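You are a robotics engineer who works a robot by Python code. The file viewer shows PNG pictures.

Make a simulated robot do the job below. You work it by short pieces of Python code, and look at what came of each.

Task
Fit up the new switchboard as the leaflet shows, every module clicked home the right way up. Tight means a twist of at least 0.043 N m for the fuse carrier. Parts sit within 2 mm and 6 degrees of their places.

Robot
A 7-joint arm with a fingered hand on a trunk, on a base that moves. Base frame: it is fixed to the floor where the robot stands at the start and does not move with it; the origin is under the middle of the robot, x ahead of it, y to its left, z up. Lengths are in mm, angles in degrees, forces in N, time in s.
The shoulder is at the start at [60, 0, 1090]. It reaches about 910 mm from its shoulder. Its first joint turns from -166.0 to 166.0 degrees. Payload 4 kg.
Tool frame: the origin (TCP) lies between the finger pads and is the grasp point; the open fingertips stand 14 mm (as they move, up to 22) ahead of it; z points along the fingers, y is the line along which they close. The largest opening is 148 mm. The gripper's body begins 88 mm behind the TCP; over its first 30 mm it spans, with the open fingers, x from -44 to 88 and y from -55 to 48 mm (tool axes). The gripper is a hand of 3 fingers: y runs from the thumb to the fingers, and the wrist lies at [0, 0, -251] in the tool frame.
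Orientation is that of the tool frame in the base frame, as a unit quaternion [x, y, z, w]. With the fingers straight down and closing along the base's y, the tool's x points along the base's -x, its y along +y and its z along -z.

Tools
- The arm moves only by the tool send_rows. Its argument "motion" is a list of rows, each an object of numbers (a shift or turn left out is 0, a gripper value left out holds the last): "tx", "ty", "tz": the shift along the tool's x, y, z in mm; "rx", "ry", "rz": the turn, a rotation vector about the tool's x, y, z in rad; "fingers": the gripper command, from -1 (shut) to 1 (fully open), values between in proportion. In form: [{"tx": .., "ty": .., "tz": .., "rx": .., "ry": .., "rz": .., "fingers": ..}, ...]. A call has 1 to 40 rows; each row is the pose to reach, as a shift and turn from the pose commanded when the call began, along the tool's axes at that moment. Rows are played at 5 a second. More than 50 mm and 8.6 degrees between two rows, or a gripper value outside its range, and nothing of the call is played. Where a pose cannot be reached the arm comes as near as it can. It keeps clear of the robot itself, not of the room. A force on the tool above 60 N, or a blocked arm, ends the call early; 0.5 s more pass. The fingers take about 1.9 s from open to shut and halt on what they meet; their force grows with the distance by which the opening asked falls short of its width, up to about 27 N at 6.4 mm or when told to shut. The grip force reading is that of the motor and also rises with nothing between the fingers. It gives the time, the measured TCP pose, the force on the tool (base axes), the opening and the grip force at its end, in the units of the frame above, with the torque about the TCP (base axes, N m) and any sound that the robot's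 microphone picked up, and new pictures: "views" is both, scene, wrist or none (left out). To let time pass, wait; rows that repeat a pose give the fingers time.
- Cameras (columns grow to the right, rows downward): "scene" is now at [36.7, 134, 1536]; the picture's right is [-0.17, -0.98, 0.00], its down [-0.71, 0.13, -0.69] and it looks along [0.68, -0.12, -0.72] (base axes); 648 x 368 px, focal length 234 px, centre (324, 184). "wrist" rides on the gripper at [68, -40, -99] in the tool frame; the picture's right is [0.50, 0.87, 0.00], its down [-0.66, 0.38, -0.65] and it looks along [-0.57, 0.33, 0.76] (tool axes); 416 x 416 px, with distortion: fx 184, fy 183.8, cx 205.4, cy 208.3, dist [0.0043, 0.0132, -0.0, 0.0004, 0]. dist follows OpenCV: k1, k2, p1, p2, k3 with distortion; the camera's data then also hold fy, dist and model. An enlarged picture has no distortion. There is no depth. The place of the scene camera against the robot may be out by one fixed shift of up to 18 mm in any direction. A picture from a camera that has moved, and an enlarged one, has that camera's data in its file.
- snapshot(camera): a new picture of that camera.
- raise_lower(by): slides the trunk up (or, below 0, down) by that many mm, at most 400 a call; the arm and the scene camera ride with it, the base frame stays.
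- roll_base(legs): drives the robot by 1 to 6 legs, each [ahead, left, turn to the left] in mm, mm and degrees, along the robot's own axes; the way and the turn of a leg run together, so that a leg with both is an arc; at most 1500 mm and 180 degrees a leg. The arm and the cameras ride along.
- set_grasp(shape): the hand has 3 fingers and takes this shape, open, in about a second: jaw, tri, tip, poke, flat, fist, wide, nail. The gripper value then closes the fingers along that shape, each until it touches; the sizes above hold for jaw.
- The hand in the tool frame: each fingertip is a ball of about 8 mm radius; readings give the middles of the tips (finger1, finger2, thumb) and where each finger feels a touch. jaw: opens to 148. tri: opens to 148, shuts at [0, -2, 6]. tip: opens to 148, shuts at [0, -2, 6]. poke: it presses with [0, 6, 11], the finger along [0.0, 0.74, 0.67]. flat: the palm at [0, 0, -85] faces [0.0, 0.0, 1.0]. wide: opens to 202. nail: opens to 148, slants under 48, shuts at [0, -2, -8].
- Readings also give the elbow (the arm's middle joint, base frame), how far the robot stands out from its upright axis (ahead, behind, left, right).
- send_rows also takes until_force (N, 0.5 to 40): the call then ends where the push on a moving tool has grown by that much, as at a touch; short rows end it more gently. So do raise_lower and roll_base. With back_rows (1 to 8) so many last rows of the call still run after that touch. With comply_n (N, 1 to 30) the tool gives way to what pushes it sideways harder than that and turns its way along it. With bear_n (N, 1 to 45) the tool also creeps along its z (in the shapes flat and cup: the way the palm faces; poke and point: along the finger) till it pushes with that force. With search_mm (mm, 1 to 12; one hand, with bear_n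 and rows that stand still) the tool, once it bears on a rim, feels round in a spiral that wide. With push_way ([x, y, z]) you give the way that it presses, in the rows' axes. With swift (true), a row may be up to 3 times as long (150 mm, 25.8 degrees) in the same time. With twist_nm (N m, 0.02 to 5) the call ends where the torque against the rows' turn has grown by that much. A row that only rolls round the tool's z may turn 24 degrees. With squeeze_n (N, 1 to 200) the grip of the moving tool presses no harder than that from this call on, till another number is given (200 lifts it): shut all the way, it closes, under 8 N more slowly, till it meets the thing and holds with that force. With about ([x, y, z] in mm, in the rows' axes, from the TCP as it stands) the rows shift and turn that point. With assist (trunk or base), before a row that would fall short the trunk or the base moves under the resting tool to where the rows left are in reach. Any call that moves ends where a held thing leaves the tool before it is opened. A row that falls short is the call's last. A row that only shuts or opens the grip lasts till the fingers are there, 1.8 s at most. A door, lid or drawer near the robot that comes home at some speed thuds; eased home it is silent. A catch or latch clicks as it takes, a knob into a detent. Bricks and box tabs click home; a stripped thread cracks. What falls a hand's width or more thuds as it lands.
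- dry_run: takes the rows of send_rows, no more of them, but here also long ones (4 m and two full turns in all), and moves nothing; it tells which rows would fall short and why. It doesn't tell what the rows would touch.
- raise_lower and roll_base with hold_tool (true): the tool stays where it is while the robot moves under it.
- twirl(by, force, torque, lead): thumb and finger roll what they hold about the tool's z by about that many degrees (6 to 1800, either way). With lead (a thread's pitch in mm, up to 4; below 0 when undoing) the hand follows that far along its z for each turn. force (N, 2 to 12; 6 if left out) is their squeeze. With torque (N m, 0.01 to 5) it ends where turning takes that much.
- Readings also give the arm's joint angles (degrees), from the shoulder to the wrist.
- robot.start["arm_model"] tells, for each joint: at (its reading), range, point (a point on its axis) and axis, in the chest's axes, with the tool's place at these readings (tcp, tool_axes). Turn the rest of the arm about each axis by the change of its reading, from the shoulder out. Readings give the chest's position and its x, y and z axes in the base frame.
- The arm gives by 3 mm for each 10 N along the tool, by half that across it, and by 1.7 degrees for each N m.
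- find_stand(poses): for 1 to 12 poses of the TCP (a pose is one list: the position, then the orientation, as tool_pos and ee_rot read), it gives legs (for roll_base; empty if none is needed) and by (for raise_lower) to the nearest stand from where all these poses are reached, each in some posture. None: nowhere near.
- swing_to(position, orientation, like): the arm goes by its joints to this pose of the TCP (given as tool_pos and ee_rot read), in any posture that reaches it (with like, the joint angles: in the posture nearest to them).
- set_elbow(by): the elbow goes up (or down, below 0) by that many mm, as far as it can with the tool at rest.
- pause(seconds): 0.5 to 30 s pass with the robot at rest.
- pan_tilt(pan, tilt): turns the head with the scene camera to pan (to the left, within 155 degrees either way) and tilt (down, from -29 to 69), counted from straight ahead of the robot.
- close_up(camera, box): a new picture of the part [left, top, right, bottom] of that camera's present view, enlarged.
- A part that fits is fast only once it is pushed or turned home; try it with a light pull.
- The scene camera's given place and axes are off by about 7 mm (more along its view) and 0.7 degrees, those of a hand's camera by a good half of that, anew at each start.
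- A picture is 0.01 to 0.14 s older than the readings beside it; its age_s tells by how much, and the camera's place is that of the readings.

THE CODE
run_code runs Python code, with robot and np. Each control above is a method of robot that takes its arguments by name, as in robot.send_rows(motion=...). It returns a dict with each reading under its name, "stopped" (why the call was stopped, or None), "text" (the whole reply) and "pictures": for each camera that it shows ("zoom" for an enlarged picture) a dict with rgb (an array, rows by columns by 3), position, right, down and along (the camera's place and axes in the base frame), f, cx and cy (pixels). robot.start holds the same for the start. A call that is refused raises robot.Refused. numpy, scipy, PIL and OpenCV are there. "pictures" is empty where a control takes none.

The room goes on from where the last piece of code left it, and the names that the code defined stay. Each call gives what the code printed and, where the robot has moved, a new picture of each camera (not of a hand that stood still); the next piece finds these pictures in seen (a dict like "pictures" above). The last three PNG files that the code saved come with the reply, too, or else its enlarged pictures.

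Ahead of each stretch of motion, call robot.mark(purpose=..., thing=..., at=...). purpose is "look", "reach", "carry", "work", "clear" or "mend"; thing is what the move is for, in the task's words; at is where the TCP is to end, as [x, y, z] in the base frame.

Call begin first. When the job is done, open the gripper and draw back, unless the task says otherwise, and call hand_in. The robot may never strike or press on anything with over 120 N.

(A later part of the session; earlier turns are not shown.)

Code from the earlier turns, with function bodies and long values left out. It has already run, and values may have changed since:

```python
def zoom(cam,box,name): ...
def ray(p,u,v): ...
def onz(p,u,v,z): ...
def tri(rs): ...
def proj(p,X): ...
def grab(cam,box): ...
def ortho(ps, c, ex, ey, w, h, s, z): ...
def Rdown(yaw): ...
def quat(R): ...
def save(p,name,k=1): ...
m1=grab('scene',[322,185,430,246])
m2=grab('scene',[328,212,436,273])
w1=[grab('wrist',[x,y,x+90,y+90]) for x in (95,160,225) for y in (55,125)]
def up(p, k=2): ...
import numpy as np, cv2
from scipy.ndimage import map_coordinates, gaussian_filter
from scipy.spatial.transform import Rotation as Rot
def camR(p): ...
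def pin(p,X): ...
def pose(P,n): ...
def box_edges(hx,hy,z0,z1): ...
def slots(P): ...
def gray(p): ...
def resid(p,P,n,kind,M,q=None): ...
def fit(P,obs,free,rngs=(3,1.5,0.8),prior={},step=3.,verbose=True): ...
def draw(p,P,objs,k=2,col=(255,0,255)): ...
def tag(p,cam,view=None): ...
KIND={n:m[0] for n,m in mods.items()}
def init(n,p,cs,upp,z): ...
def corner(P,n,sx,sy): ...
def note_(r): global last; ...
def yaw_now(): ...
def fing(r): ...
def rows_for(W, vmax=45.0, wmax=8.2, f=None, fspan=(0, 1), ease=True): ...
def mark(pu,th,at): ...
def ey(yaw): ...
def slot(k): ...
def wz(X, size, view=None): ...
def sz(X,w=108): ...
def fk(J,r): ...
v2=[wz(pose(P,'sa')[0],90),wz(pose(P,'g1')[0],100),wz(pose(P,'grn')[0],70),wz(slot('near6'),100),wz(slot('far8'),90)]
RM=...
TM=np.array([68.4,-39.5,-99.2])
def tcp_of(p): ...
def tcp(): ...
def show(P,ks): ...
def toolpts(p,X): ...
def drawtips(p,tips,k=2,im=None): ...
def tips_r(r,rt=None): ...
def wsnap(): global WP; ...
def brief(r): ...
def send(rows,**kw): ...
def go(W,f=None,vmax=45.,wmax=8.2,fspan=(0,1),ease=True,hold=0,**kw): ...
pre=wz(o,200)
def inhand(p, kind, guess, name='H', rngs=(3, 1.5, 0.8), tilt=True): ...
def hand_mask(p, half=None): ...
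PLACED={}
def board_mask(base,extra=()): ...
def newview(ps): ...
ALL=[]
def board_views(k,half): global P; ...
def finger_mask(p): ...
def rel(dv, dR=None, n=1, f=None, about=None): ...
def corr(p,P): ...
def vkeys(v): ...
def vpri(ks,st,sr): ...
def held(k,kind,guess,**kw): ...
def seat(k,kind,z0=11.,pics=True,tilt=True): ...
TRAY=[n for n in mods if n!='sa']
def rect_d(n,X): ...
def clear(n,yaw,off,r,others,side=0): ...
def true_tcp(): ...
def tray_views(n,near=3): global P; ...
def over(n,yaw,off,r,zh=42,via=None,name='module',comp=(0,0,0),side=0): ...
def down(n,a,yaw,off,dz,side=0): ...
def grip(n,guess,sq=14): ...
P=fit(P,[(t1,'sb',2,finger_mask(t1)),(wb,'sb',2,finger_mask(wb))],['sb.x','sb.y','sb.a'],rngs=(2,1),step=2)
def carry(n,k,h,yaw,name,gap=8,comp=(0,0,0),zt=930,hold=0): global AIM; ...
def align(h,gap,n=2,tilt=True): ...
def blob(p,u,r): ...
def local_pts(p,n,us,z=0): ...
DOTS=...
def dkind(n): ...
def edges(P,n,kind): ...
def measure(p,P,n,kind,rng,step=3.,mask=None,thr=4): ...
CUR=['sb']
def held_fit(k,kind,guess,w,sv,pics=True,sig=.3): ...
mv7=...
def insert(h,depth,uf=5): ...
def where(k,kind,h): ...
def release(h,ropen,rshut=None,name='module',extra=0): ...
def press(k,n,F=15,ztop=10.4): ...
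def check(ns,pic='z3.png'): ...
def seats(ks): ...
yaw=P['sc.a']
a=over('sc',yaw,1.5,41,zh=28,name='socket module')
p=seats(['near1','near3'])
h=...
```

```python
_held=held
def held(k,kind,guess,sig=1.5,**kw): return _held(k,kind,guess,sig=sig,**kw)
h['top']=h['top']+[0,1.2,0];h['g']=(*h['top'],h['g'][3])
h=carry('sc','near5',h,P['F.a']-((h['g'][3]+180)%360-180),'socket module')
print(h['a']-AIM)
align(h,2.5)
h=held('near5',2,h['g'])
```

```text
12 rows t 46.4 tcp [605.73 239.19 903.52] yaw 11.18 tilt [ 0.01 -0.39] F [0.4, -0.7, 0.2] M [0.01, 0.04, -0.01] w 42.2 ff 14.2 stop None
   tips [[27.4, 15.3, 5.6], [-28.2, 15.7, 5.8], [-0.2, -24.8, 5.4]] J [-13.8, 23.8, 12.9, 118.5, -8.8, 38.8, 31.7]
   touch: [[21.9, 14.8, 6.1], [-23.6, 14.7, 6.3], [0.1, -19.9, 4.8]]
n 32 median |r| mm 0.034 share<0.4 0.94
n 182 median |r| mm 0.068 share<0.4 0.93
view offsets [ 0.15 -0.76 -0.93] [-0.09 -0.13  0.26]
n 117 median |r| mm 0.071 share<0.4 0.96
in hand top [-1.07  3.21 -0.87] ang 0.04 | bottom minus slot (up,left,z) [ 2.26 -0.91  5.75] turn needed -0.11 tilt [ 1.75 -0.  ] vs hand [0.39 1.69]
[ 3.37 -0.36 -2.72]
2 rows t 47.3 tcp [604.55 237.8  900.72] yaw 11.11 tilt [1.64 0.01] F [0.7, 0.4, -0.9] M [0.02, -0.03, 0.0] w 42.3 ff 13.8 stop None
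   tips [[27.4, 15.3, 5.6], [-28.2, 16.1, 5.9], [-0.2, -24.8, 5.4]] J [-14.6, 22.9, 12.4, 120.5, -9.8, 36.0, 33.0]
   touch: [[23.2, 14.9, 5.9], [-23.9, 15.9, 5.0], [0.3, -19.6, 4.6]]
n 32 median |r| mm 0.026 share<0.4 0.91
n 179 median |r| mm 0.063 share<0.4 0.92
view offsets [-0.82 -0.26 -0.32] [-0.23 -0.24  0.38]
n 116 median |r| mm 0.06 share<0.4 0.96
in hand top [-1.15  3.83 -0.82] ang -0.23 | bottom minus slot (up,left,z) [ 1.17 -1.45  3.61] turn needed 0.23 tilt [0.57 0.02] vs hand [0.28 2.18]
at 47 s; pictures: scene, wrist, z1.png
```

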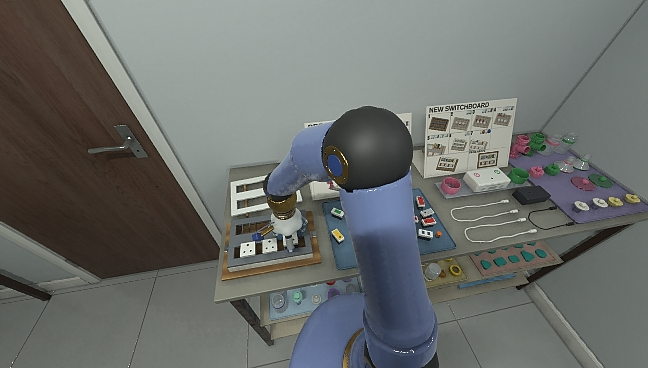

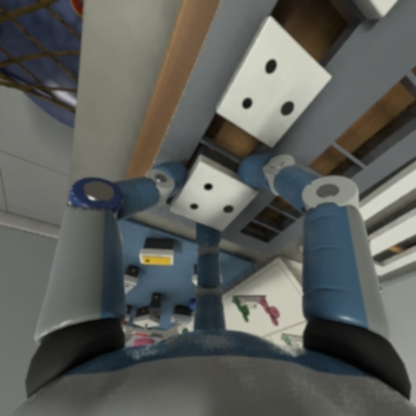

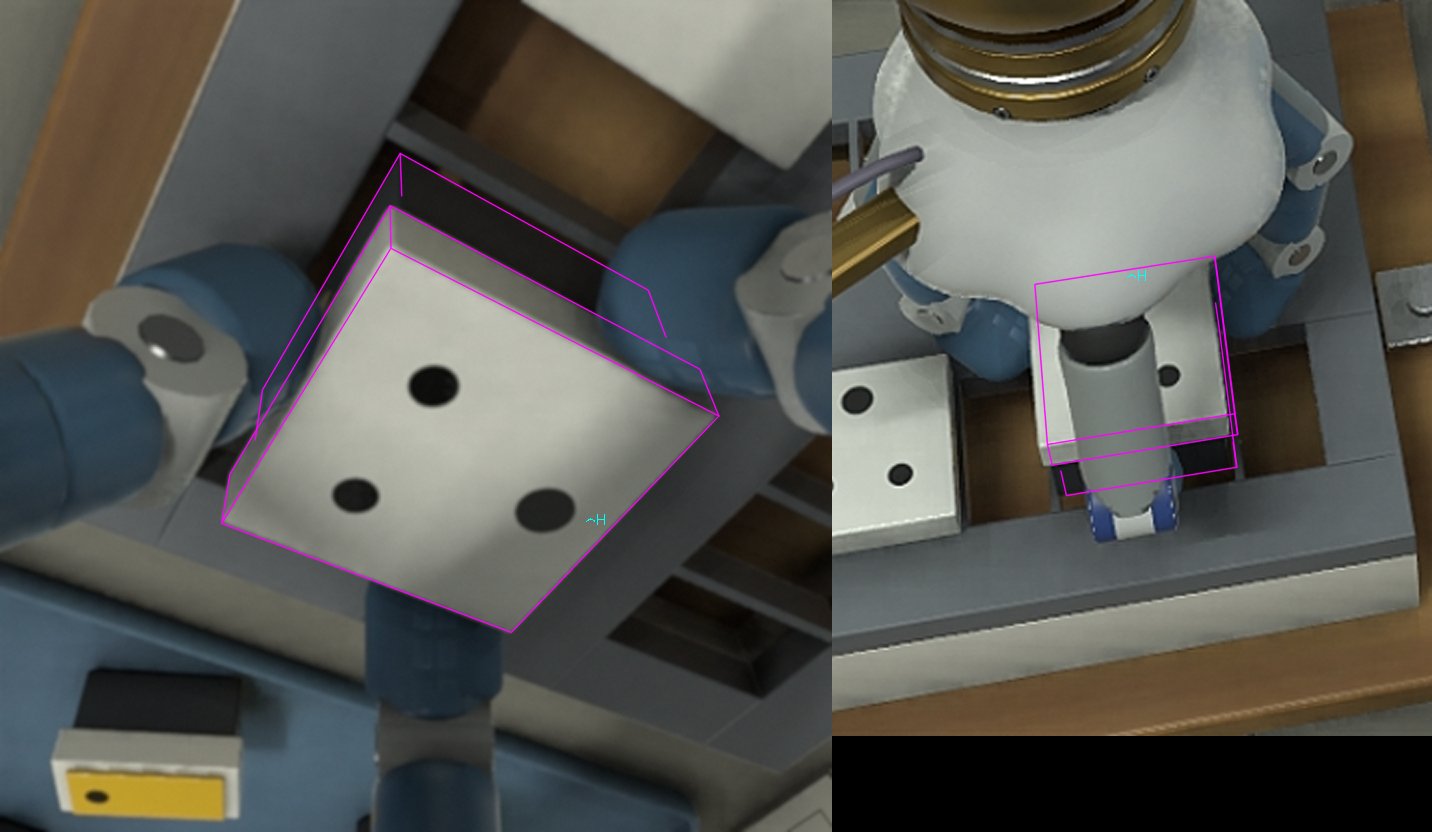

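```python
mv8=r'''
def placed(k,n):
    PLACED[k]=n;s=slot(k);P.update({'p'+n+'.x':s[0],'p'+n+'.y':s[1],'p'+n+'.z':s[2]+10.45,'p'+n+'.a':P['F.a']})
def board_mask(base,skip=None,mg=.6):
    o,R=pose(P,'F');lo=[];hi=[]
    for k,n in PLACED.items():
        if k==skip: continue
        x,y,w=slots(P)[k];g=mg if skip is None else 0.;lo.append([x-22.3-g,y-w*11.25+.3-g,-1]);hi.append([x+22.3+g,y+w*11.25-.3+g,10.2+g])
    lo=np.array(lo).reshape(-1,3);hi=np.array(hi).reshape(-1,3)
    def m(X,q):
        a=R.T@(X-o);d=R.T@(q['position']-X);t1=(lo-a)/d;t2=(hi-a)/d
        if (np.maximum(np.minimum(t1,t2).max(1),0)<=np.maximum(t1,t2).min(1)).any(): return False
        return base is None or base(X,q)
    return m
def landmarks(ps,hm):
    ob=[(p,'F','frame',board_mask(hm)) for p in ps]
    for k,n in PLACED.items():
        for p in ps:
            u,z=pin(p,slot(k));H,W=p['rgb'].shape[:2]
            if z[0]<20 or not(-150<u[0,0]<W+150 and -150<u[0,1]<H+150): continue
            if n!='blk': ob.append((p,'p'+n,KIND[n],board_mask(hm,k)))
            if dkind(n): ob.append((p,'p'+n,dkind(n),hm))
    return ob
def board_views(k,half):
    global P
    s=slot(k);a,R=tcp();c=a+R@TM;c[2]=s[2]
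    ws=[wz(a+R@[0,0,10],150)]+[tag(grab('wrist',b),'wr') for b in([30,0,200,170],[120,10,290,180],[216,0,386,170],[110,170,310,340])]
    sv=sz(s+[0,0,20],100)
    vw=newview(ws);vs=newview([sv])
    ow=landmarks(ws,hand_mask(ws[0],half));os_=landmarks([sv],hand_mask(sv,half))
    d0=(np.array(last['tool_pos'])+[0,1,0]-a)/2
    for kk,v in zip(vw,d0): P[kk]=float(v)
    P=fit(P,ow,vw,rngs=(1.8,1.,.7),prior={kk:(v,1) for kk,v in zip(vw,d0)},step=4)
    P=fit(P,os_,vs,rngs=(.9,.6),prior={k:(0,.15) for k in vs},step=4)
    print('view offsets',np.array([P[k] for k in vw]),np.array([P[k] for k in vs]))
    ALL.append((ow+os_,vw,vs));return ws,sv
'''
open('mv8.py','w').write(mv8);exec(mv8)
placed('near1','sa');placed('near3','sb')
h=held('near5',2,h['g'])
```

```text
n 275 median |r| mm 0.089 share<0.4 0.96
n 297 median |r| mm 0.093 share<0.4 0.92
view offsets [-1.31  2.11 -0.04] [-0.18 -0.17  0.18]
n 134 median |r| mm 0.063 share<0.4 1.0
in hand top [-1.3   3.89 -0.59] ang -0.23 | bottom minus slot (up,left,z) [1.31 0.69 3.67] turn needed 0.23 tilt [0.38 0.28] vs hand [0.02 1.99]
at 47 s; pictures: z1.png
```

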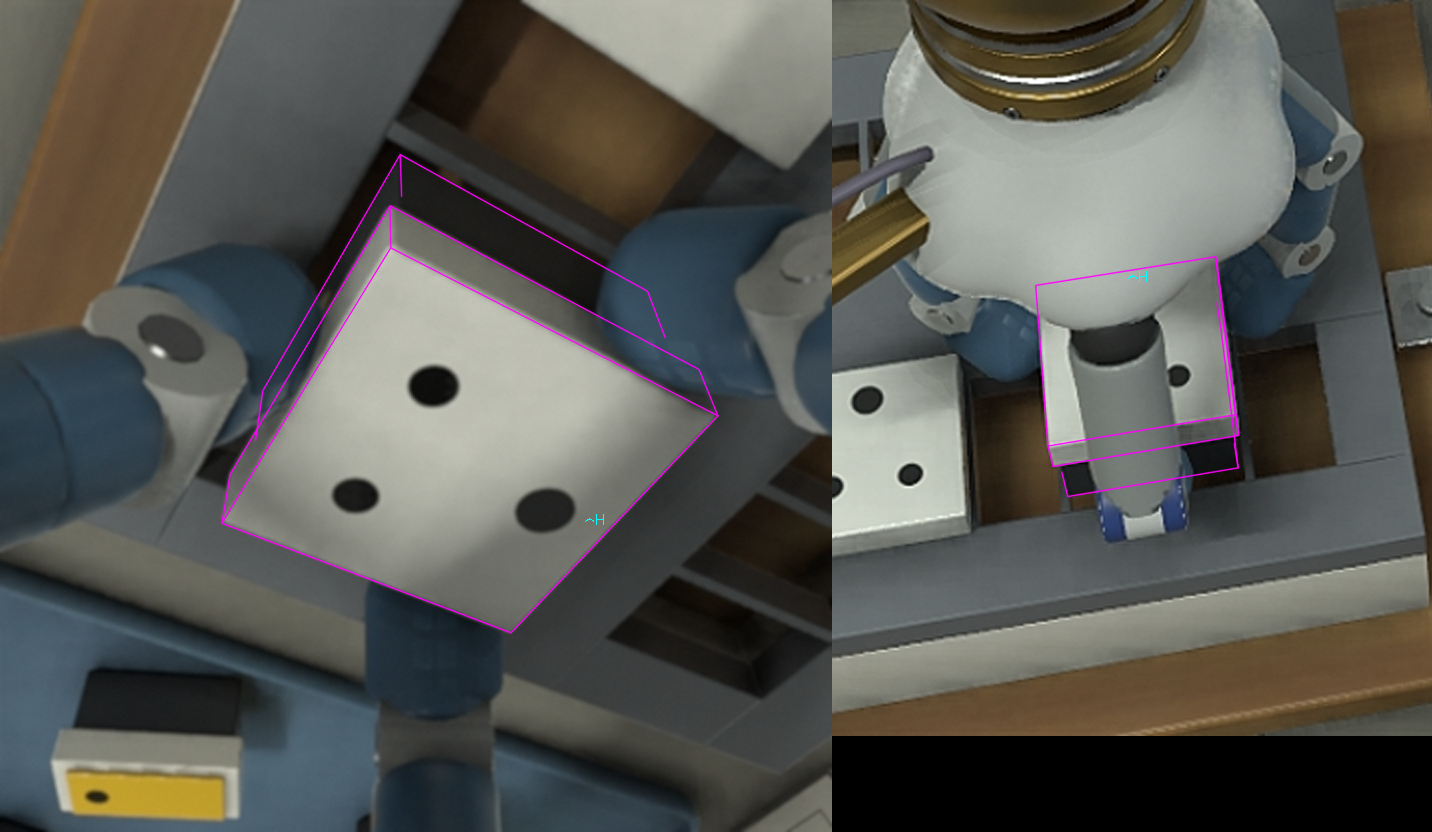

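```python
r=insert(h,11)
h=where('near5',2,h)
if h['e'][2]<-6:
    release(h,38,name='socket module')
    ok=press('near5','sc');print('snap',ok)
    if ok: placed('near5','sc')
    check(['usb','r1','r2','r3'])
```

```text
5 rows t 48.6 tcp [601.51 238.08 885.61] yaw 11.19 tilt [ 1.56 -0.05] F [0.0, -0.1, -0.4] M [-0.01, 0.01, 0.01] w 40.7 ff 14.0 stop None
   tips [[26.9, 16.2, 5.8], [-28.2, 16.1, 5.9], [0.6, -24.0, 4.9]] J [-15.3, 24.6, 11.7, 121.4, -10.6, 33.5, 33.9]
   touch: [[22.5, 16.1, 5.8], [-23.4, 16.4, 6.1], [-0.1, -19.0, 6.4]]
n 232 median |r| mm 0.072 share<0.4 0.97
n 272 median |r| mm 0.094 share<0.4 0.9
view offsets [-0.54  0.65 -0.11] [-0.13 -0.19  0.14]
n 119 median |r| mm 0.055 share<0.4 1.0
in hand top [-1.33  4.34 -0.41] ang -0.04 | bottom minus slot (up,left,z) [ -0.48  -0.03 -11.69] turn needed -0.05 tilt [-0.02  0.22] vs hand [0.12 1.51]
6 rows t 51.1 tcp [607.19 236.19 901.47] yaw 11.15 tilt [0.12 0.04] F [0.3, 0.3, -0.1] M [0.01, 0.0, 0.0] w 31.4 ff 0.1 stop None
   tips [[22.8, 12.6, 6.3], [-22.7, 13.2, 5.5], [0.0, -20.7, 6.1]] J [-13.1, 23.6, 12.9, 119.0, -8.3, 38.1, 30.7]
8 rows t 53.8 tcp [607.01 236.67 895.98] yaw 11.13 tilt [0.09 0.09] F [0.3, 1.0, 2.7] M [-0.01, 0.0, 0.0] w 0.0 ff 14.1 stop stopped in row 7: the force on the tool changed by as much as was asked; the commanded pose now lies on the row's line, as far along as the tool got
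   tips [[6.3, 3.9, 4.8], [-6.0, 4.5, 4.5], [0.4, -3.8, 5.0]] J [-13.5, 24.4, 12.6, 119.3, -8.6, 37.0, 31.1]
   heard: snap
   stopped in row 7: the force on the tool changed by as much as was asked; the commanded pose now lies on the row's line, as far along as the tool got
snap True
usb edge points on the outline 46 of 46
r1 edge points on the outline 21 of 21
r2 edge points on the outline 46 of 46
r3 edge points on the outline 43 of 45
at 54 s; pictures: scene, wrist, z1.png, z3.png
```

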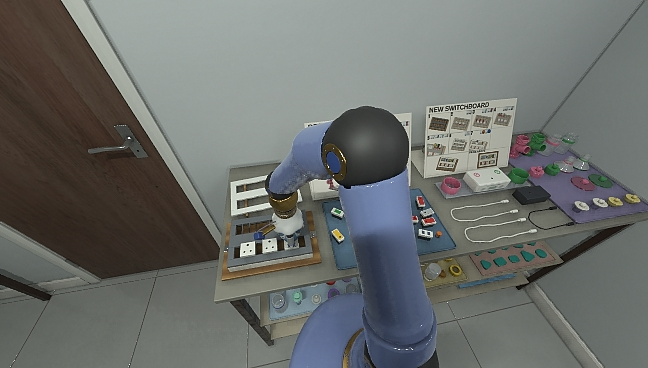

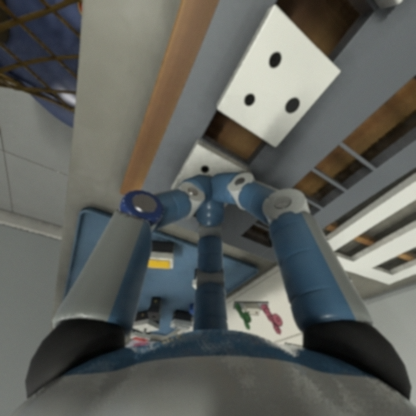

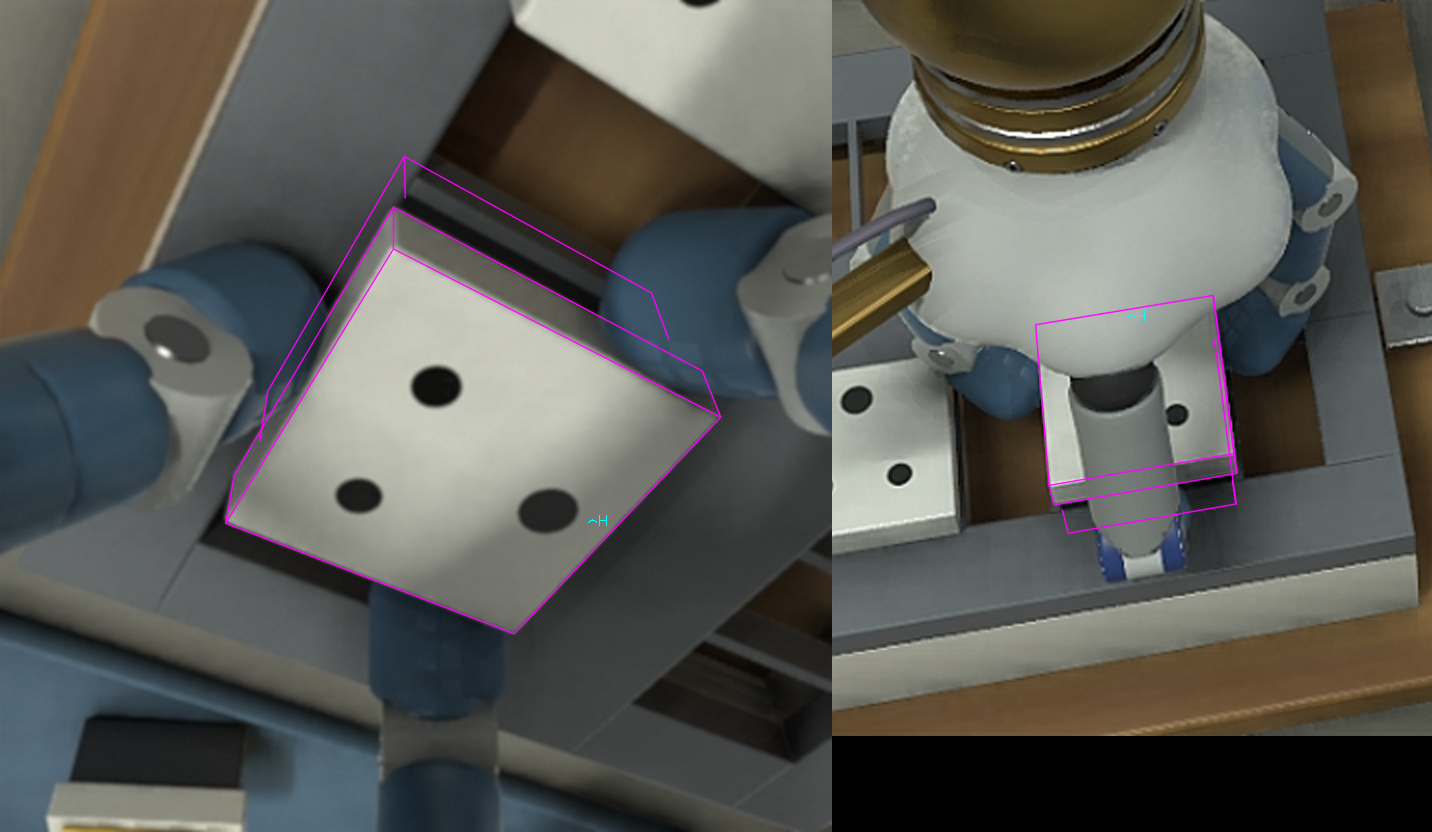

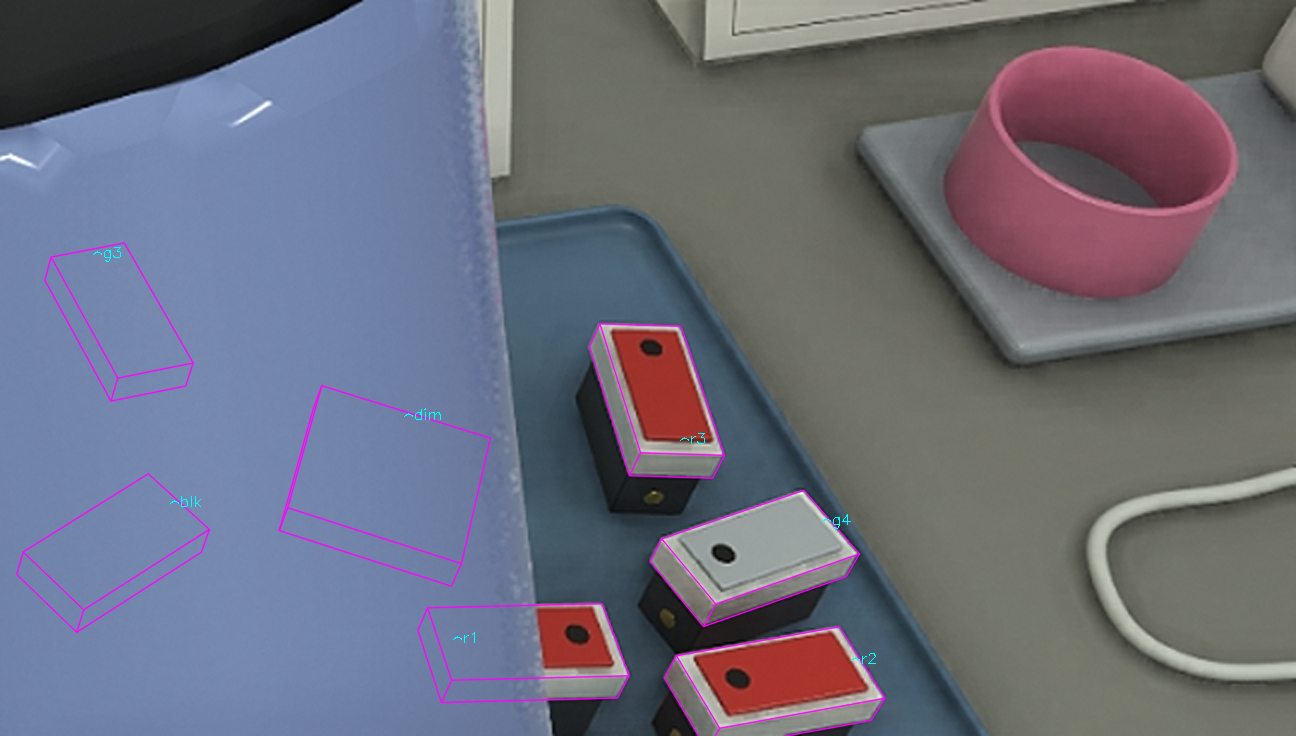

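```python
def face(p,n,s=8,z=0):
    o,R=pose(P,n);return ortho_([corr(p,P)],o,-R[:,1],R[:,0],52,52,s,o[2]+z)
def ortho_(ps,c,ex,ey_,w,h,s,z):
    return ortho([dict(p,cx=p['cx']-.5,cy=p['cy']-.5) for p in ps],c,ex,ey_,w,h,s,z)
ims=[face(w1[0],'usb'),face(w1[3],'grn',z=1),face(w1[3],'blk'),face(m1,'dim')]
ims2=[face(m2,'usb'),face(m1,'grn',z=1),face(m1,'blk'),face(m1,'r1',z=2)]
save(np.vstack([np.hstack(ims),np.hstack(ims2)]),'z1.png',.85)
lf=grab('scene',[474,148,504,172]);save(lf,'z2.png',2)
lf2=grab('scene',[424,134,452,158]);save(lf2,'z3.png',2)
```

```text
at 54 s; pictures: z1.png, z2.png, z3.png
```

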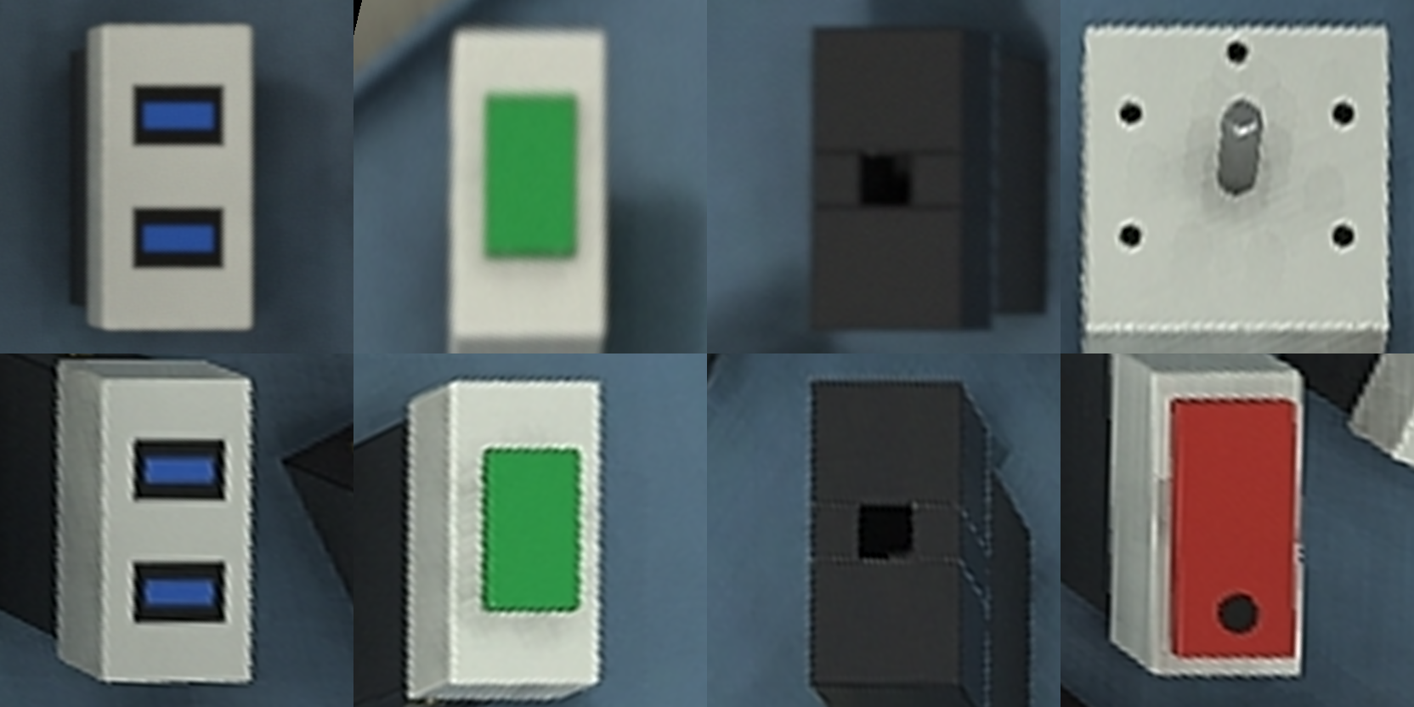

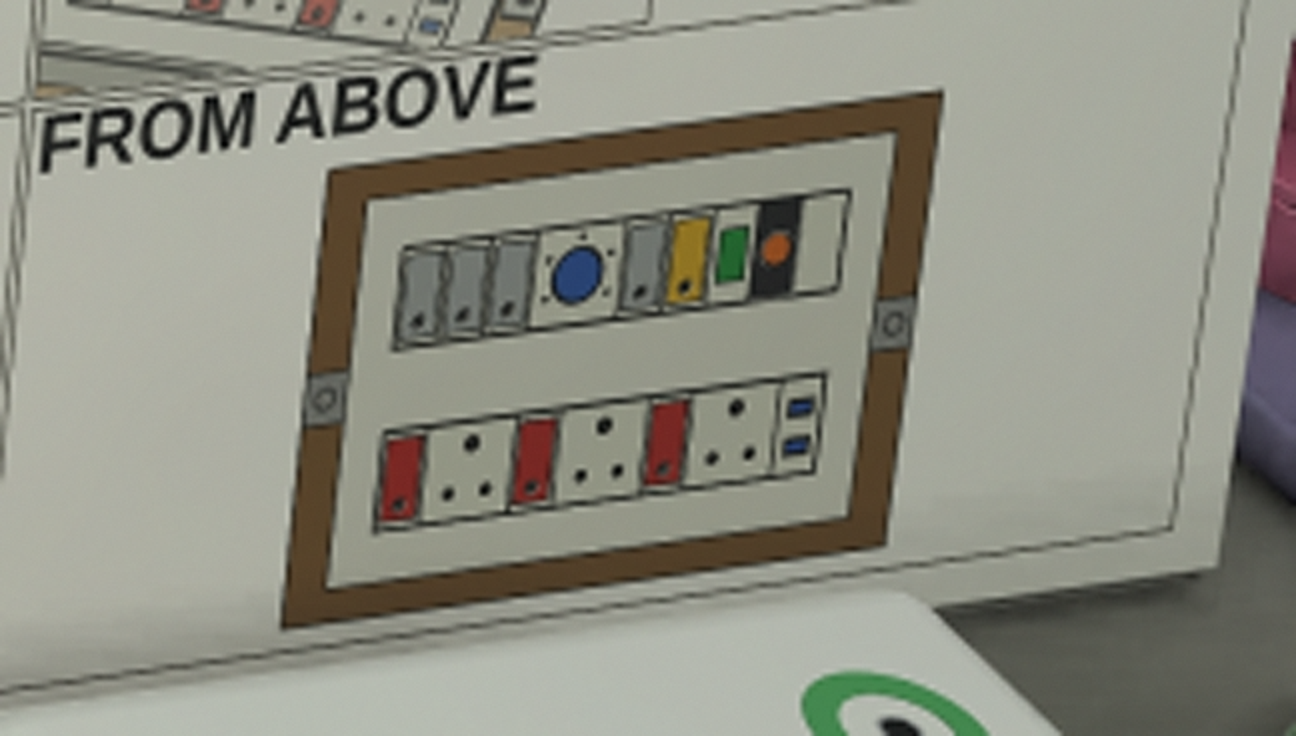

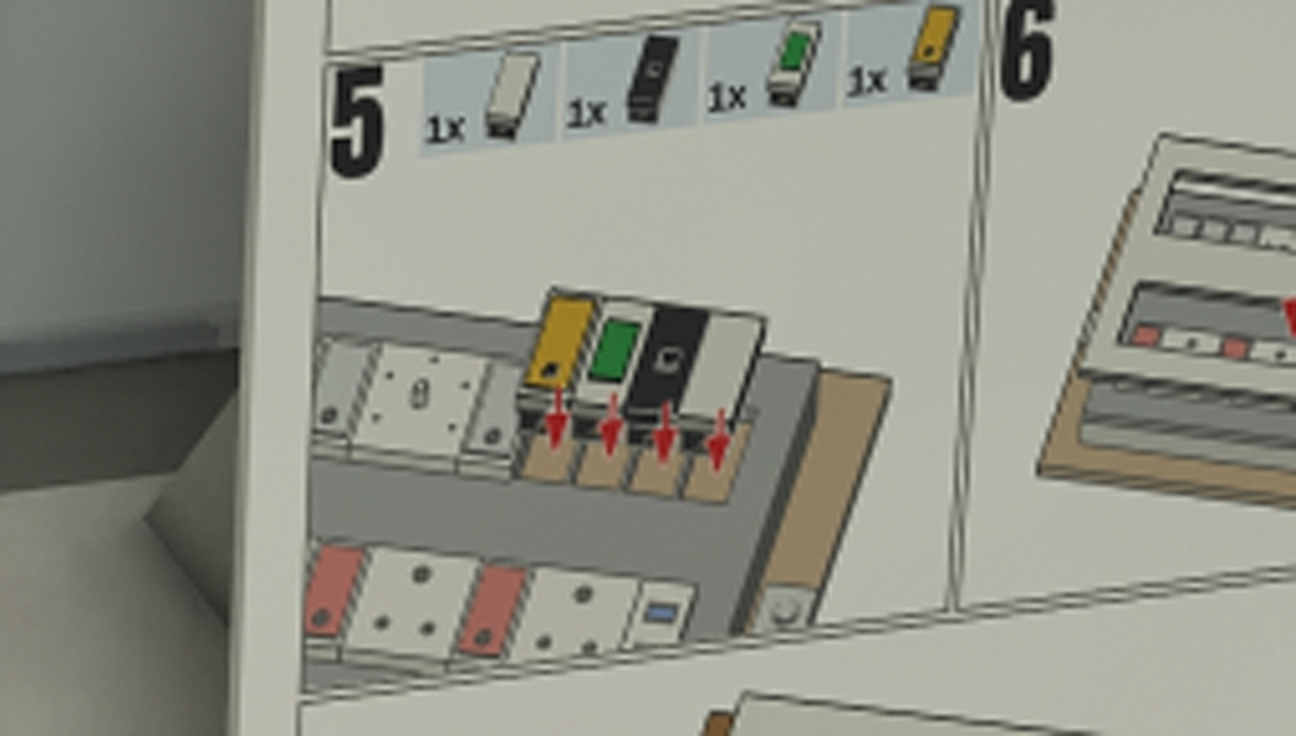

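```python
def down(n,a,yaw,off,dz,side=0,uf=None,nrow=4):
    o=pose(P,n)[0];g=o-off*ey(yaw)+side*ey(yaw+90)+[0,0,dz];d=g-a;R=tcp()[1]
    dR=Rot.from_matrix(Rdown(yaw)@R.T).as_rotvec();dR[:2]*=.6
    fs={4:[(.8,.25),(1,.6),(1,.88),(1,1)],2:[(1,.6),(1,1)],3:[(1,.3),(1,.7),(1,1)]}[nrow]
    rows=[rel([d[0]*u,d[1]*u,d[2]*v],dR*u)[0] for u,v in fs]
    r=send(rows,**({'until_force':uf} if uf else {}));w,a=tray_views(n);R=tcp()[1];o=pose(P,n)[0]
    print('module top in tool',R.T@(o-a),'yaw err %.2f'%(yaw_now()-yaw))
    save(drawtips(w,last['fingertips'],im=draw(w,P,[(k,KIND[k]) for k in TRAY])),'z2.png');return R.T@(o-a),a
CUR[0]='usb';yaw=P['usb.a']-180
a=over('usb',yaw,8,26.5,zh=27,name='USB module')
```

```text
16 rows t 57.5 tcp [ 659.23 -208.89  880.82] yaw -104.97 tilt [-0.11  0.06] F [-0.1, 0.2, 0.3] M [-0.02, -0.01, 0.03] w 37.2 ff 0.0 stop None
   tips [[22.3, 13.0, 5.8], [-23.9, 12.8, 6.3], [0.4, -26.0, 5.6]] J [24.6, 32.7, -20.2, 109.8, 16.6, 40.5, 60.7]
n 124 median |r| mm 0.079 share<0.4 0.98
view offset [ 2.44  0.73 -0.07] module moved [0.21 0.06 0.02]
tcp minus aim [ 3.83  0.5  -0.83]
at 57 s; pictures: scene, wrist, z1.png
```

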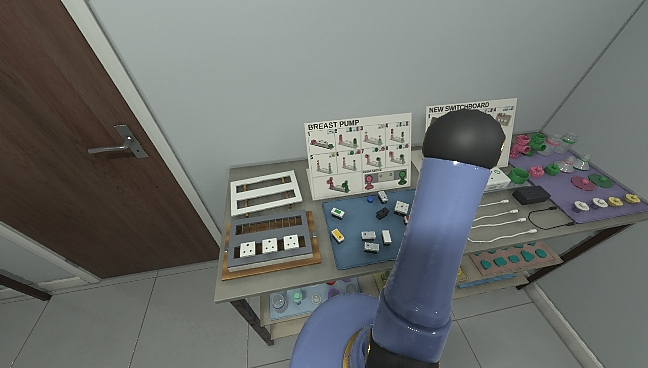

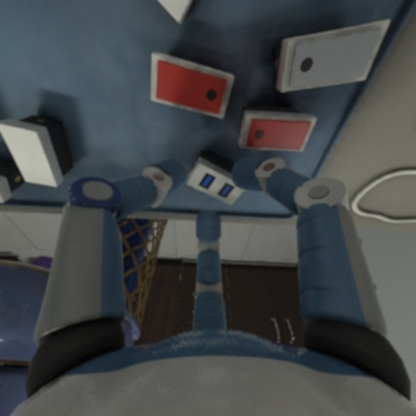

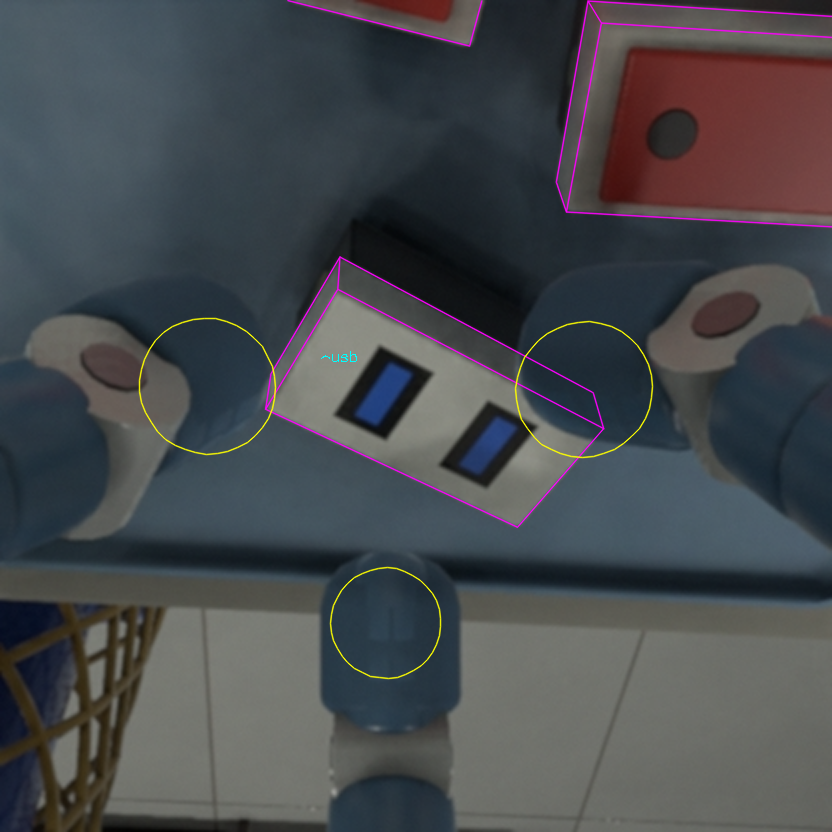

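```python
dt=RM.T@np.array([0.8,0,0])
for i in range(3): P[f'wr.t{i}']+=float(dt[i])
a=a-tcp()[1]@np.array([0.8,0,0])
def drawtips(p,tips,k=2,im=None):
    q=corr(dict(p,view=None),P)
    if im is None: im=cv2.resize(p['rgb'],None,fx=k,fy=k,interpolation=cv2.INTER_CUBIC)
    a,R=tcp_of(p) if p['cam']=='wr' else tcp()
    for t in tips:
        X=a+R@(np.array(t)+[0,0,2]);v=X-q['position'];v/=np.linalg.norm(v)
        e1=np.cross(v,[0,0,1]);e1/=np.linalg.norm(e1);e2=np.cross(v,e1);th=np.linspace(0,6.283,40)
        u,_=pin(q,X+8*(np.cos(th)[:,None]*e1+np.sin(th)[:,None]*e2))
        cv2.polylines(im,[((u+.5)*k).astype(np.int32)],True,(255,255,0),1,cv2.LINE_AA)
    return im
top,a=down('usb',a,yaw,8,19,nrow=2)
top,a=down('usb',a,yaw,8,4.5,nrow=3,uf=3)
if last['stopped'] is None and abs(top[0])<2.5 and abs(top[2]-4.5)<1.5:
    h=grip('usb',(top[0]/2,top[1],top[2]-.7,180))
```

```text
2 rows t 58.2 tcp [ 656.96 -211.13  874.4 ] yaw -104.94 tilt [ 0.02 -0.06] F [-0.2, 0.3, 0.3] M [0.02, 0.02, -0.02] w 37.2 ff 0.0 stop None
   tips [[22.3, 13.0, 5.8], [-23.9, 12.8, 6.3], [0.4, -26.0, 5.6]] J [25.2, 33.2, -19.9, 110.5, 17.0, 39.1, 59.9]
n 112 median |r| mm 0.071 share<0.4 0.96
view offset [ 0.83  1.55 -0.7 ] module moved [ 0.02 -0.03  0.06]
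module top in tool [ 0.02  7.01 19.12] yaw err -0.01
3 rows t 59.2 tcp [ 654.69 -209.08  861.13] yaw -105.00 tilt [-0.07 -0.13] F [0.1, -0.5, 0.7] M [-0.03, -0.02, -0.02] w 37.2 ff 0.1 stop None
   tips [[22.3, 13.0, 5.8], [-23.9, 12.8, 6.3], [0.4, -26.0, 5.6]] J [25.6, 34.9, -19.2, 110.8, 17.8, 37.2, 59.3]
n 38 median |r| mm 0.134 share<0.4 0.63
view offset [ 0.8   0.45 -0.88] module moved [0. 0. 0.]
module top in tool [2.49 7.33 5.69] yaw err -0.07
1 rows t 60.3 tcp [ 654.74 -208.95  861.2 ] yaw -105.02 tilt [-0.04 -0.13] F [0.1, 0.1, 0.8] M [0.02, 0.01, 0.02] w 24.0 ff 13.9 stop None
   tips [[16.9, 9.2, 5.7], [-16.0, 9.2, 5.2], [0.4, -19.1, 5.5]] J [25.6, 34.8, -19.1, 110.8, 17.9, 37.2, 59.3]
   mean force: [0.22, 0.14, 0.32]
   touch: [[11.6, 8.4, 5.7], [-11.2, 8.5, 5.3], [0.3, -13.9, 4.6]]
Traceback (most recent call last):
  File "code46", line 18, in <module>
    h=grip('usb',(top[0]/2,top[1],top[2]-.7,180))
ValueError: need at least one array to concatenate
at 60 s; pictures: scene, wrist, z2.png
```

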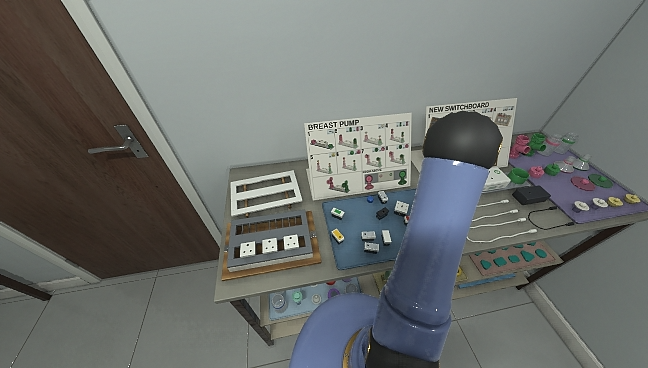

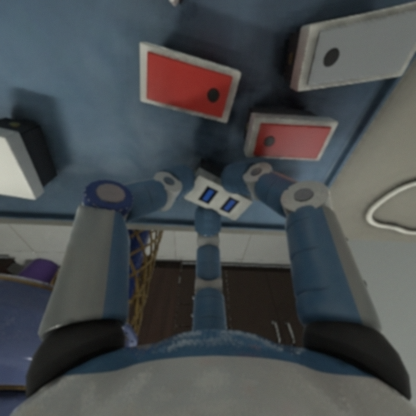

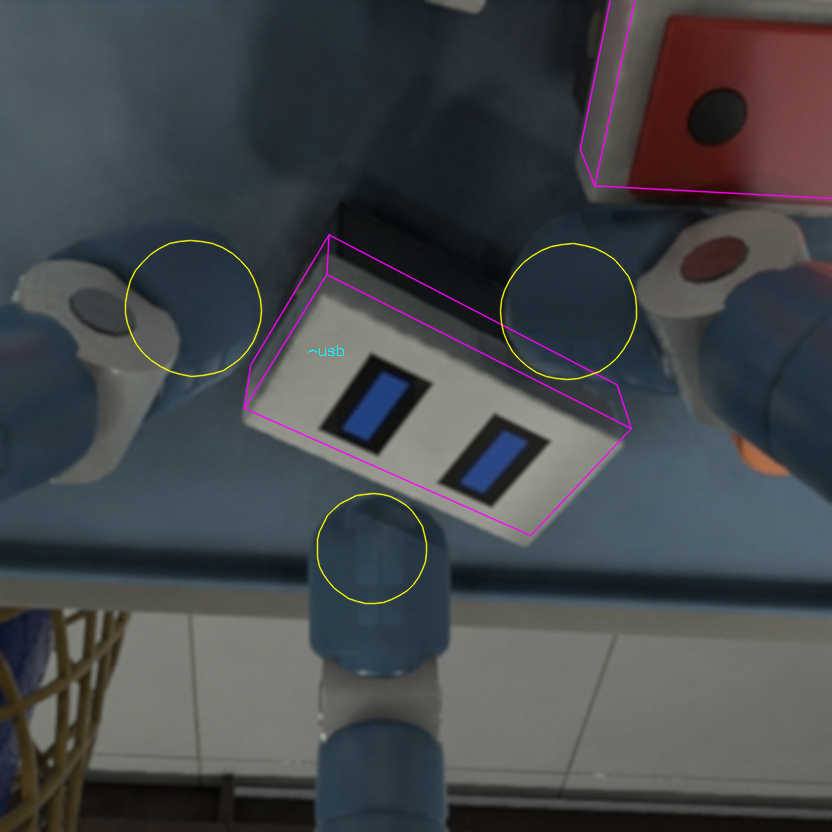

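```python
mv9=r'''
def rect(x0,x1,hw,z0,z1):
    U=(0,0,1);D=(0,0,-1)
    return [((x0,-hw,z0),(x0,hw,z0),U,D),((x1,-hw,z1),(x1,hw,z1),U,D),((x0,-hw,z0),(x1,-hw,z1),U,D),((x0,hw,z0),(x1,hw,z1),U,D)]
def fkind(n): return 'fu' if n=='usb' else 'fg' if n=='grn' else 'fb' if n=='blk' else 'fr' if n in('r1','r2','r3','yel') else None
if '_edges3' not in globals(): _edges3=edges
def edges(P,n,kind):
    if kind=='fu': return rect(P['ux']-P['ul'],P['ux']+P['ul'],P['uw'],P['uz'],P['uz'])+rect(-P['ux']-P['ul'],-P['ux']+P['ul'],P['uw'],P['uz'],P['uz'])
    if kind=='fg': return rect(-P['gl'],P['gl'],P['gw'],P['gz'],P['gz'])
    if kind=='fb': return rect(-4,4,4,0,0)
    if kind=='fr':
        E=rect(P['rx0'],P['rx1'],P['rw'],P['rz0'],P['rz1']);N=[(-1,0,0),(1,0,0),(0,-1,0),(0,1,0)]
        return [(a,b,nn,(0,0,1)) for (a,b,_,_),nn in zip(E,N)]
    return _edges3(P,n,kind)
def parts(p,name,n,m):
    return [(p,name,k,m) for k in(KIND[n],dkind(n),fkind(n)) if k]
def samples(p,P,n,kind,mask,step=2.5):
    q=corr(p,P);o,R=pose(P,n);c=R.T@(q['position']-o);X=[];T=[]
    if kind in DOTS:
        for x,y,z,r in DOTS[kind]:
            for t in np.linspace(0,6.283,10)[:-1]: X.append([x+r*np.cos(t),y+r*np.sin(t),z]);T.append([-np.sin(t),np.cos(t),0])
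    else:
        for a,b,n1,n2 in edges(P,n,kind):
            a=np.array(a,float);b=np.array(b,float);L=np.linalg.norm(b-a)
            for t in np.arange(1.2,L-1,step):
                x=a+(b-a)*t/L;v=c-x;v/=np.linalg.norm(v);d1,d2=v@n1,v@n2
                if d1*d2<0 or (kind=='frame' and d1>.35 and d2>0): X.append(x);T.append((b-a)/L)
    if not X: return np.zeros((0,3)),np.zeros((0,3))
    X=o+np.array(X)@R.T;T=np.array(T)@R.T;u,z=pin(q,X);H,W=p['rgb'].shape[:2]
    ok=(z>20)&(u[:,0]>3)&(u[:,0]<W-4)&(u[:,1]>3)&(u[:,1]<H-4)
    if mask is not None: ok=np.array([k and mask(x,q) for k,x in zip(ok,X)],bool)
    return X[ok],T[ok]
def coarse(P,obs,rxy=4.,rz=3.,st=.8,sig=2.5):
    # best shift of the objects (base frame) by edge strength
    g=np.array([[x,y,z] for x in np.arange(-rxy,rxy+.01,st) for y in np.arange(-rxy,rxy+.01,st) for z in np.arange(-rz,rz+.01,1.)]);sc=np.zeros(len(g))
    for p,n,kind,m in obs:
        X,T=samples(p,P,n,kind,m)
        if not len(X): continue
        q=corr(p,P);u,z=pin(q,X);t=pin(q,X+T*.5)[0]-u;t/=np.linalg.norm(t,axis=1)[:,None]+1e-9
        if '_d' not in p:
            I=np.log(gaussian_filter(p['rgb'].astype(float),(1.6,1.6,0))+25);p['_d']=np.gradient(I,axis=(0,1))
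        gy,gx=p['_d'];U=np.round(pin(q,(X[None]+g[:,None]).reshape(-1,3))[0]).astype(int)
        U[:,0]=U[:,0].clip(0,gx.shape[1]-1);U[:,1]=U[:,1].clip(0,gx.shape[0]-1);tt=np.tile(t,(len(g),1))
        e=np.linalg.norm(gx[U[:,1],U[:,0]]*-tt[:,1:2]+gy[U[:,1],U[:,0]]*tt[:,0:1],axis=1)
        sc+=np.minimum(e,.12).reshape(len(g),-1).sum(1)
    sc=sc*(1-.04*(g**2).sum(1)/sig**2/2);return g[np.argmax(sc)]
def finger_mask(p):
    a,R=p['tcp'];tips=np.array(p['tips']);segs=[]
    for t in tips:
        d=t[:2]/np.linalg.norm(t[:2]);r=np.linalg.norm(t[:2])
        ch=[np.r_[d*(r+2),t[2]+1],np.r_[d*(r+8),-11],np.r_[d*(45+0.5*r),-44],np.r_[d*38,-90]]
        for i,(u,v) in enumerate(zip(ch[:-1],ch[1:])):
            for s in np.linspace(0,1,6): segs.append((u+(v-u)*s,10.5 if i==0 else 12))
    for z in(-110,-135): segs.append((np.array([0,0,z]),50.))
    if p['cam']=='sc':
        segs.append((TM,20.))
        for z in(-170,-210,-250): segs.append((np.array([0,0,z]),42.))
    C=a+np.array([s[0] for s in segs])@R.T;rad=np.array([s[1] for s in segs])
    def m(X,q):
        c=q['position'];vw=p.get('view')
        if p['cam']=='wr' and vw: s=np.array([P.get(f'{vw}.t{i}',0) for i in range(3)])
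        else: s=0
        v=X-c;L=np.linalg.norm(v);v=v/L;w=C+s-c;t=w@v;d2=(w*w).sum(1)-t*t;k=(d2<rad**2)&(t>20)
        return not (t[k]-np.sqrt(rad[k]**2-d2[k])<L+1).any()
    return m
def tray_views(n,near=4):
    global P
    o=pose(P,n)[0];w=wz(o,150);nb=sorted([k for k in TRAY if k!=n],key=lambda k:np.linalg.norm(pose(P,k)[0]-o))[:near]
    ws=[w,wz(o,280)];v=newview(ws);m=finger_mask(w)
    ob=parts(w,n,n,m)+sum([parts(ws[1],k,k,m) for k in nb],[])
    d0=-coarse(P,ob)
    for k,x in zip(v,d0): P[k]=float(x)
    P=fit(P,ob,v,rngs=(1.2,.8),prior={k:(0,1.2) for k in v},step=3,verbose=False)
    fr=[n+'.x',n+'.y',n+'.a'];old=np.array([P[k] for k in fr]);pr={k:(0,1.2) for k in v};pr.update({k:(P[k],.5) for k in fr})
    P=fit(P,ob,v+fr,rngs=(1.,.7),prior=pr,step=3)
    d=np.array([P[k] for k in v]);print('view offset',d,'module moved',np.array([P[k] for k in fr])-old)
    return w,tcp()[0]+d
def held_fit(k,kind,guess,w,sv,pics=True,sig=1.5):
    a,R=w['tcp'];a=a+[P[f"{w['view']}.t{i}"] for i in range(3)];o=a+R@np.array(guess[:3]);yaw=np.degrees(np.arctan2(R[1,1],R[0,1]))
    A=yaw+guess[3];zl=Rot.from_euler('z',-A,degrees=True).apply(-R[:,2]);rx,ry=-np.degrees(zl[1]),np.degrees(zl[0])
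    Q=dict(P);Q.update({'H.x':o[0],'H.y':o[1],'H.z':o[2],'H.a':A,'H.rx':rx,'H.ry':ry})
    ps=[p for p in(w,sv) if p is not None];fm=[finger_mask(p) for p in ps]
    ob=sum([parts(p,'H',CUR[0],m) for p,m in zip(ps,fm)],[]);bb=[(p,'H','b%d'%kind,m) for p,m in zip(ps,fm)] if guess[-1]!='in' else []
    fr=['H.x','H.y','H.z','H.a','H.rx','H.ry'];d=coarse(Q,[x for x in ob if x[0] is w],2.4,1.,.6)
    for kk,x in zip(fr,d): Q[kk]+=x
    Q=fit(Q,ob,fr,rngs=(1.3,1.),step=2,verbose=False,prior={'H.z':(o[2],.7),'H.rx':(rx,sig),'H.ry':(ry,sig)})
    Q=fit(Q,ob+bb,fr,rngs=(.9,.6),step=2,prior={'H.z':(o[2],1.),'H.rx':(rx,sig),'H.ry':(ry,sig)})
    o,Rm=pose(Q,'H');b=o-Rm[:,2]*P['mH'];s=slot(k);RF=pose(P,'F')[1]
    da=(P['F.a']-Q['H.a']+180)%360-180;top=R.T@(o-a)
    print('in hand top',top,'ang %.2f'%((Q['H.a']-yaw+180)%360-180),'| bottom minus slot (up,left,z)',RF.T@(b-s),'turn needed %.2f'%da,'tilt',np.degrees((RF.T@Rm)[:2,2]),'vs hand',np.array([Q['H.rx']-rx,Q['H.ry']-ry]))
    if pics:
        ob=[('H',kind),('H','b%d'%kind)]+([('H',fkind(CUR[0]))] if fkind(CUR[0]) else []);ims=[draw(w,Q,ob)]
        if sv is not None:
            im=draw(sv,Q,ob);u=int(np.clip(pin(corr(sv,Q),o)[0][0,0]*2,300,1296-300));ims.append(np.pad(im[:,u-300:u+300],((0,96),(0,0),(0,0))))
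        save(np.hstack(ims),'z1.png')
    return dict(b=b,s=s,da=da,Rm=Rm,top=top,a=a,R=R,g=(*top,(Q['H.a']-yaw+180)%360-180),w=w,sv=sv,e=RF.T@(b-s))
def grip(n,guess,sq=14):
    r=send([{'fingers':-1}],squeeze_n=sq)
    w=wz(tcp()[0]+tcp()[1]@[0,5,10],130);newview([w]);g=list(guess)
    if 'touch' in r and all(t is not None for t in r['touch']): pass
    return held_fit('near1',KIND[n],g,w,None)
'''
open('mv9.py','w').write(mv9);exec(mv9)
P.update(ux=9.05,ul=4.35,uw=6.55,uz=.2,gl=12.,gw=7.,gz=1.,rx0=-18.5,rx1=18.5,rw=9.,rz0=2.2,rz1=1.5)
P=fit(P,[(p,'usb','fu') for p in(w1[0],m2)],['ux','ul','uw','uz'],rngs=(1,.6),step=1.5);show(P,['ux','ul','uw','uz'])
P=fit(P,[(p,'grn','fg') for p in(w1[3],m1,v2[2])],['gl','gw','gz'],rngs=(1,.6),step=1.5);show(P,['gl','gw','gz'])
P=fit(P,[(p,n,'fr') for p in(w1[0],m1,m2,pre) for n in('r1','r2','r3','yel')],['rx0','rx1','rw','rz0','rz1'],rngs=(1.2,.6),step=1.5);show(P,['rx0','rx1','rw','rz0','rz1'])
w=wz(tcp()[0]+tcp()[1]@[0,5,10],130);newview([w])
h=held_fit('near6',1,(0,8.5,4,180),w,None)
save(draw(w1[0],P,[('usb','fu'),('r1','fr'),('r2','fr')]),'z2.png')
```

```text
n 72 median |r| mm 0.191 share<0.4 0.69
{'ux': 9.03, 'ul': 4.47, 'uw': 6.72, 'uz': 0.26}
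n 136 median |r| mm 0.174 share<0.4 0.69
{'gl': 12.12, 'gw': 7.42, 'gz': 0.53}
n 352 median |r| mm 0.231 share<0.4 0.76
{'rx0': -18.99, 'rx1': 18.59, 'rw': 9.67, 'rz0': 1.6, 'rz1': 2.3}
n 60 median |r| mm 0.038 share<0.4 0.98
in hand top [-0.23  8.81  4.34] ang 179.83 | bottom minus slot (up,left,z) [ -42.13 -422.16  -40.84] turn needed -63.70 tilt [-0.5  -0.28] vs hand [-0.33 -0.61]
at 60 s; pictures: z1.png, z2.png
```

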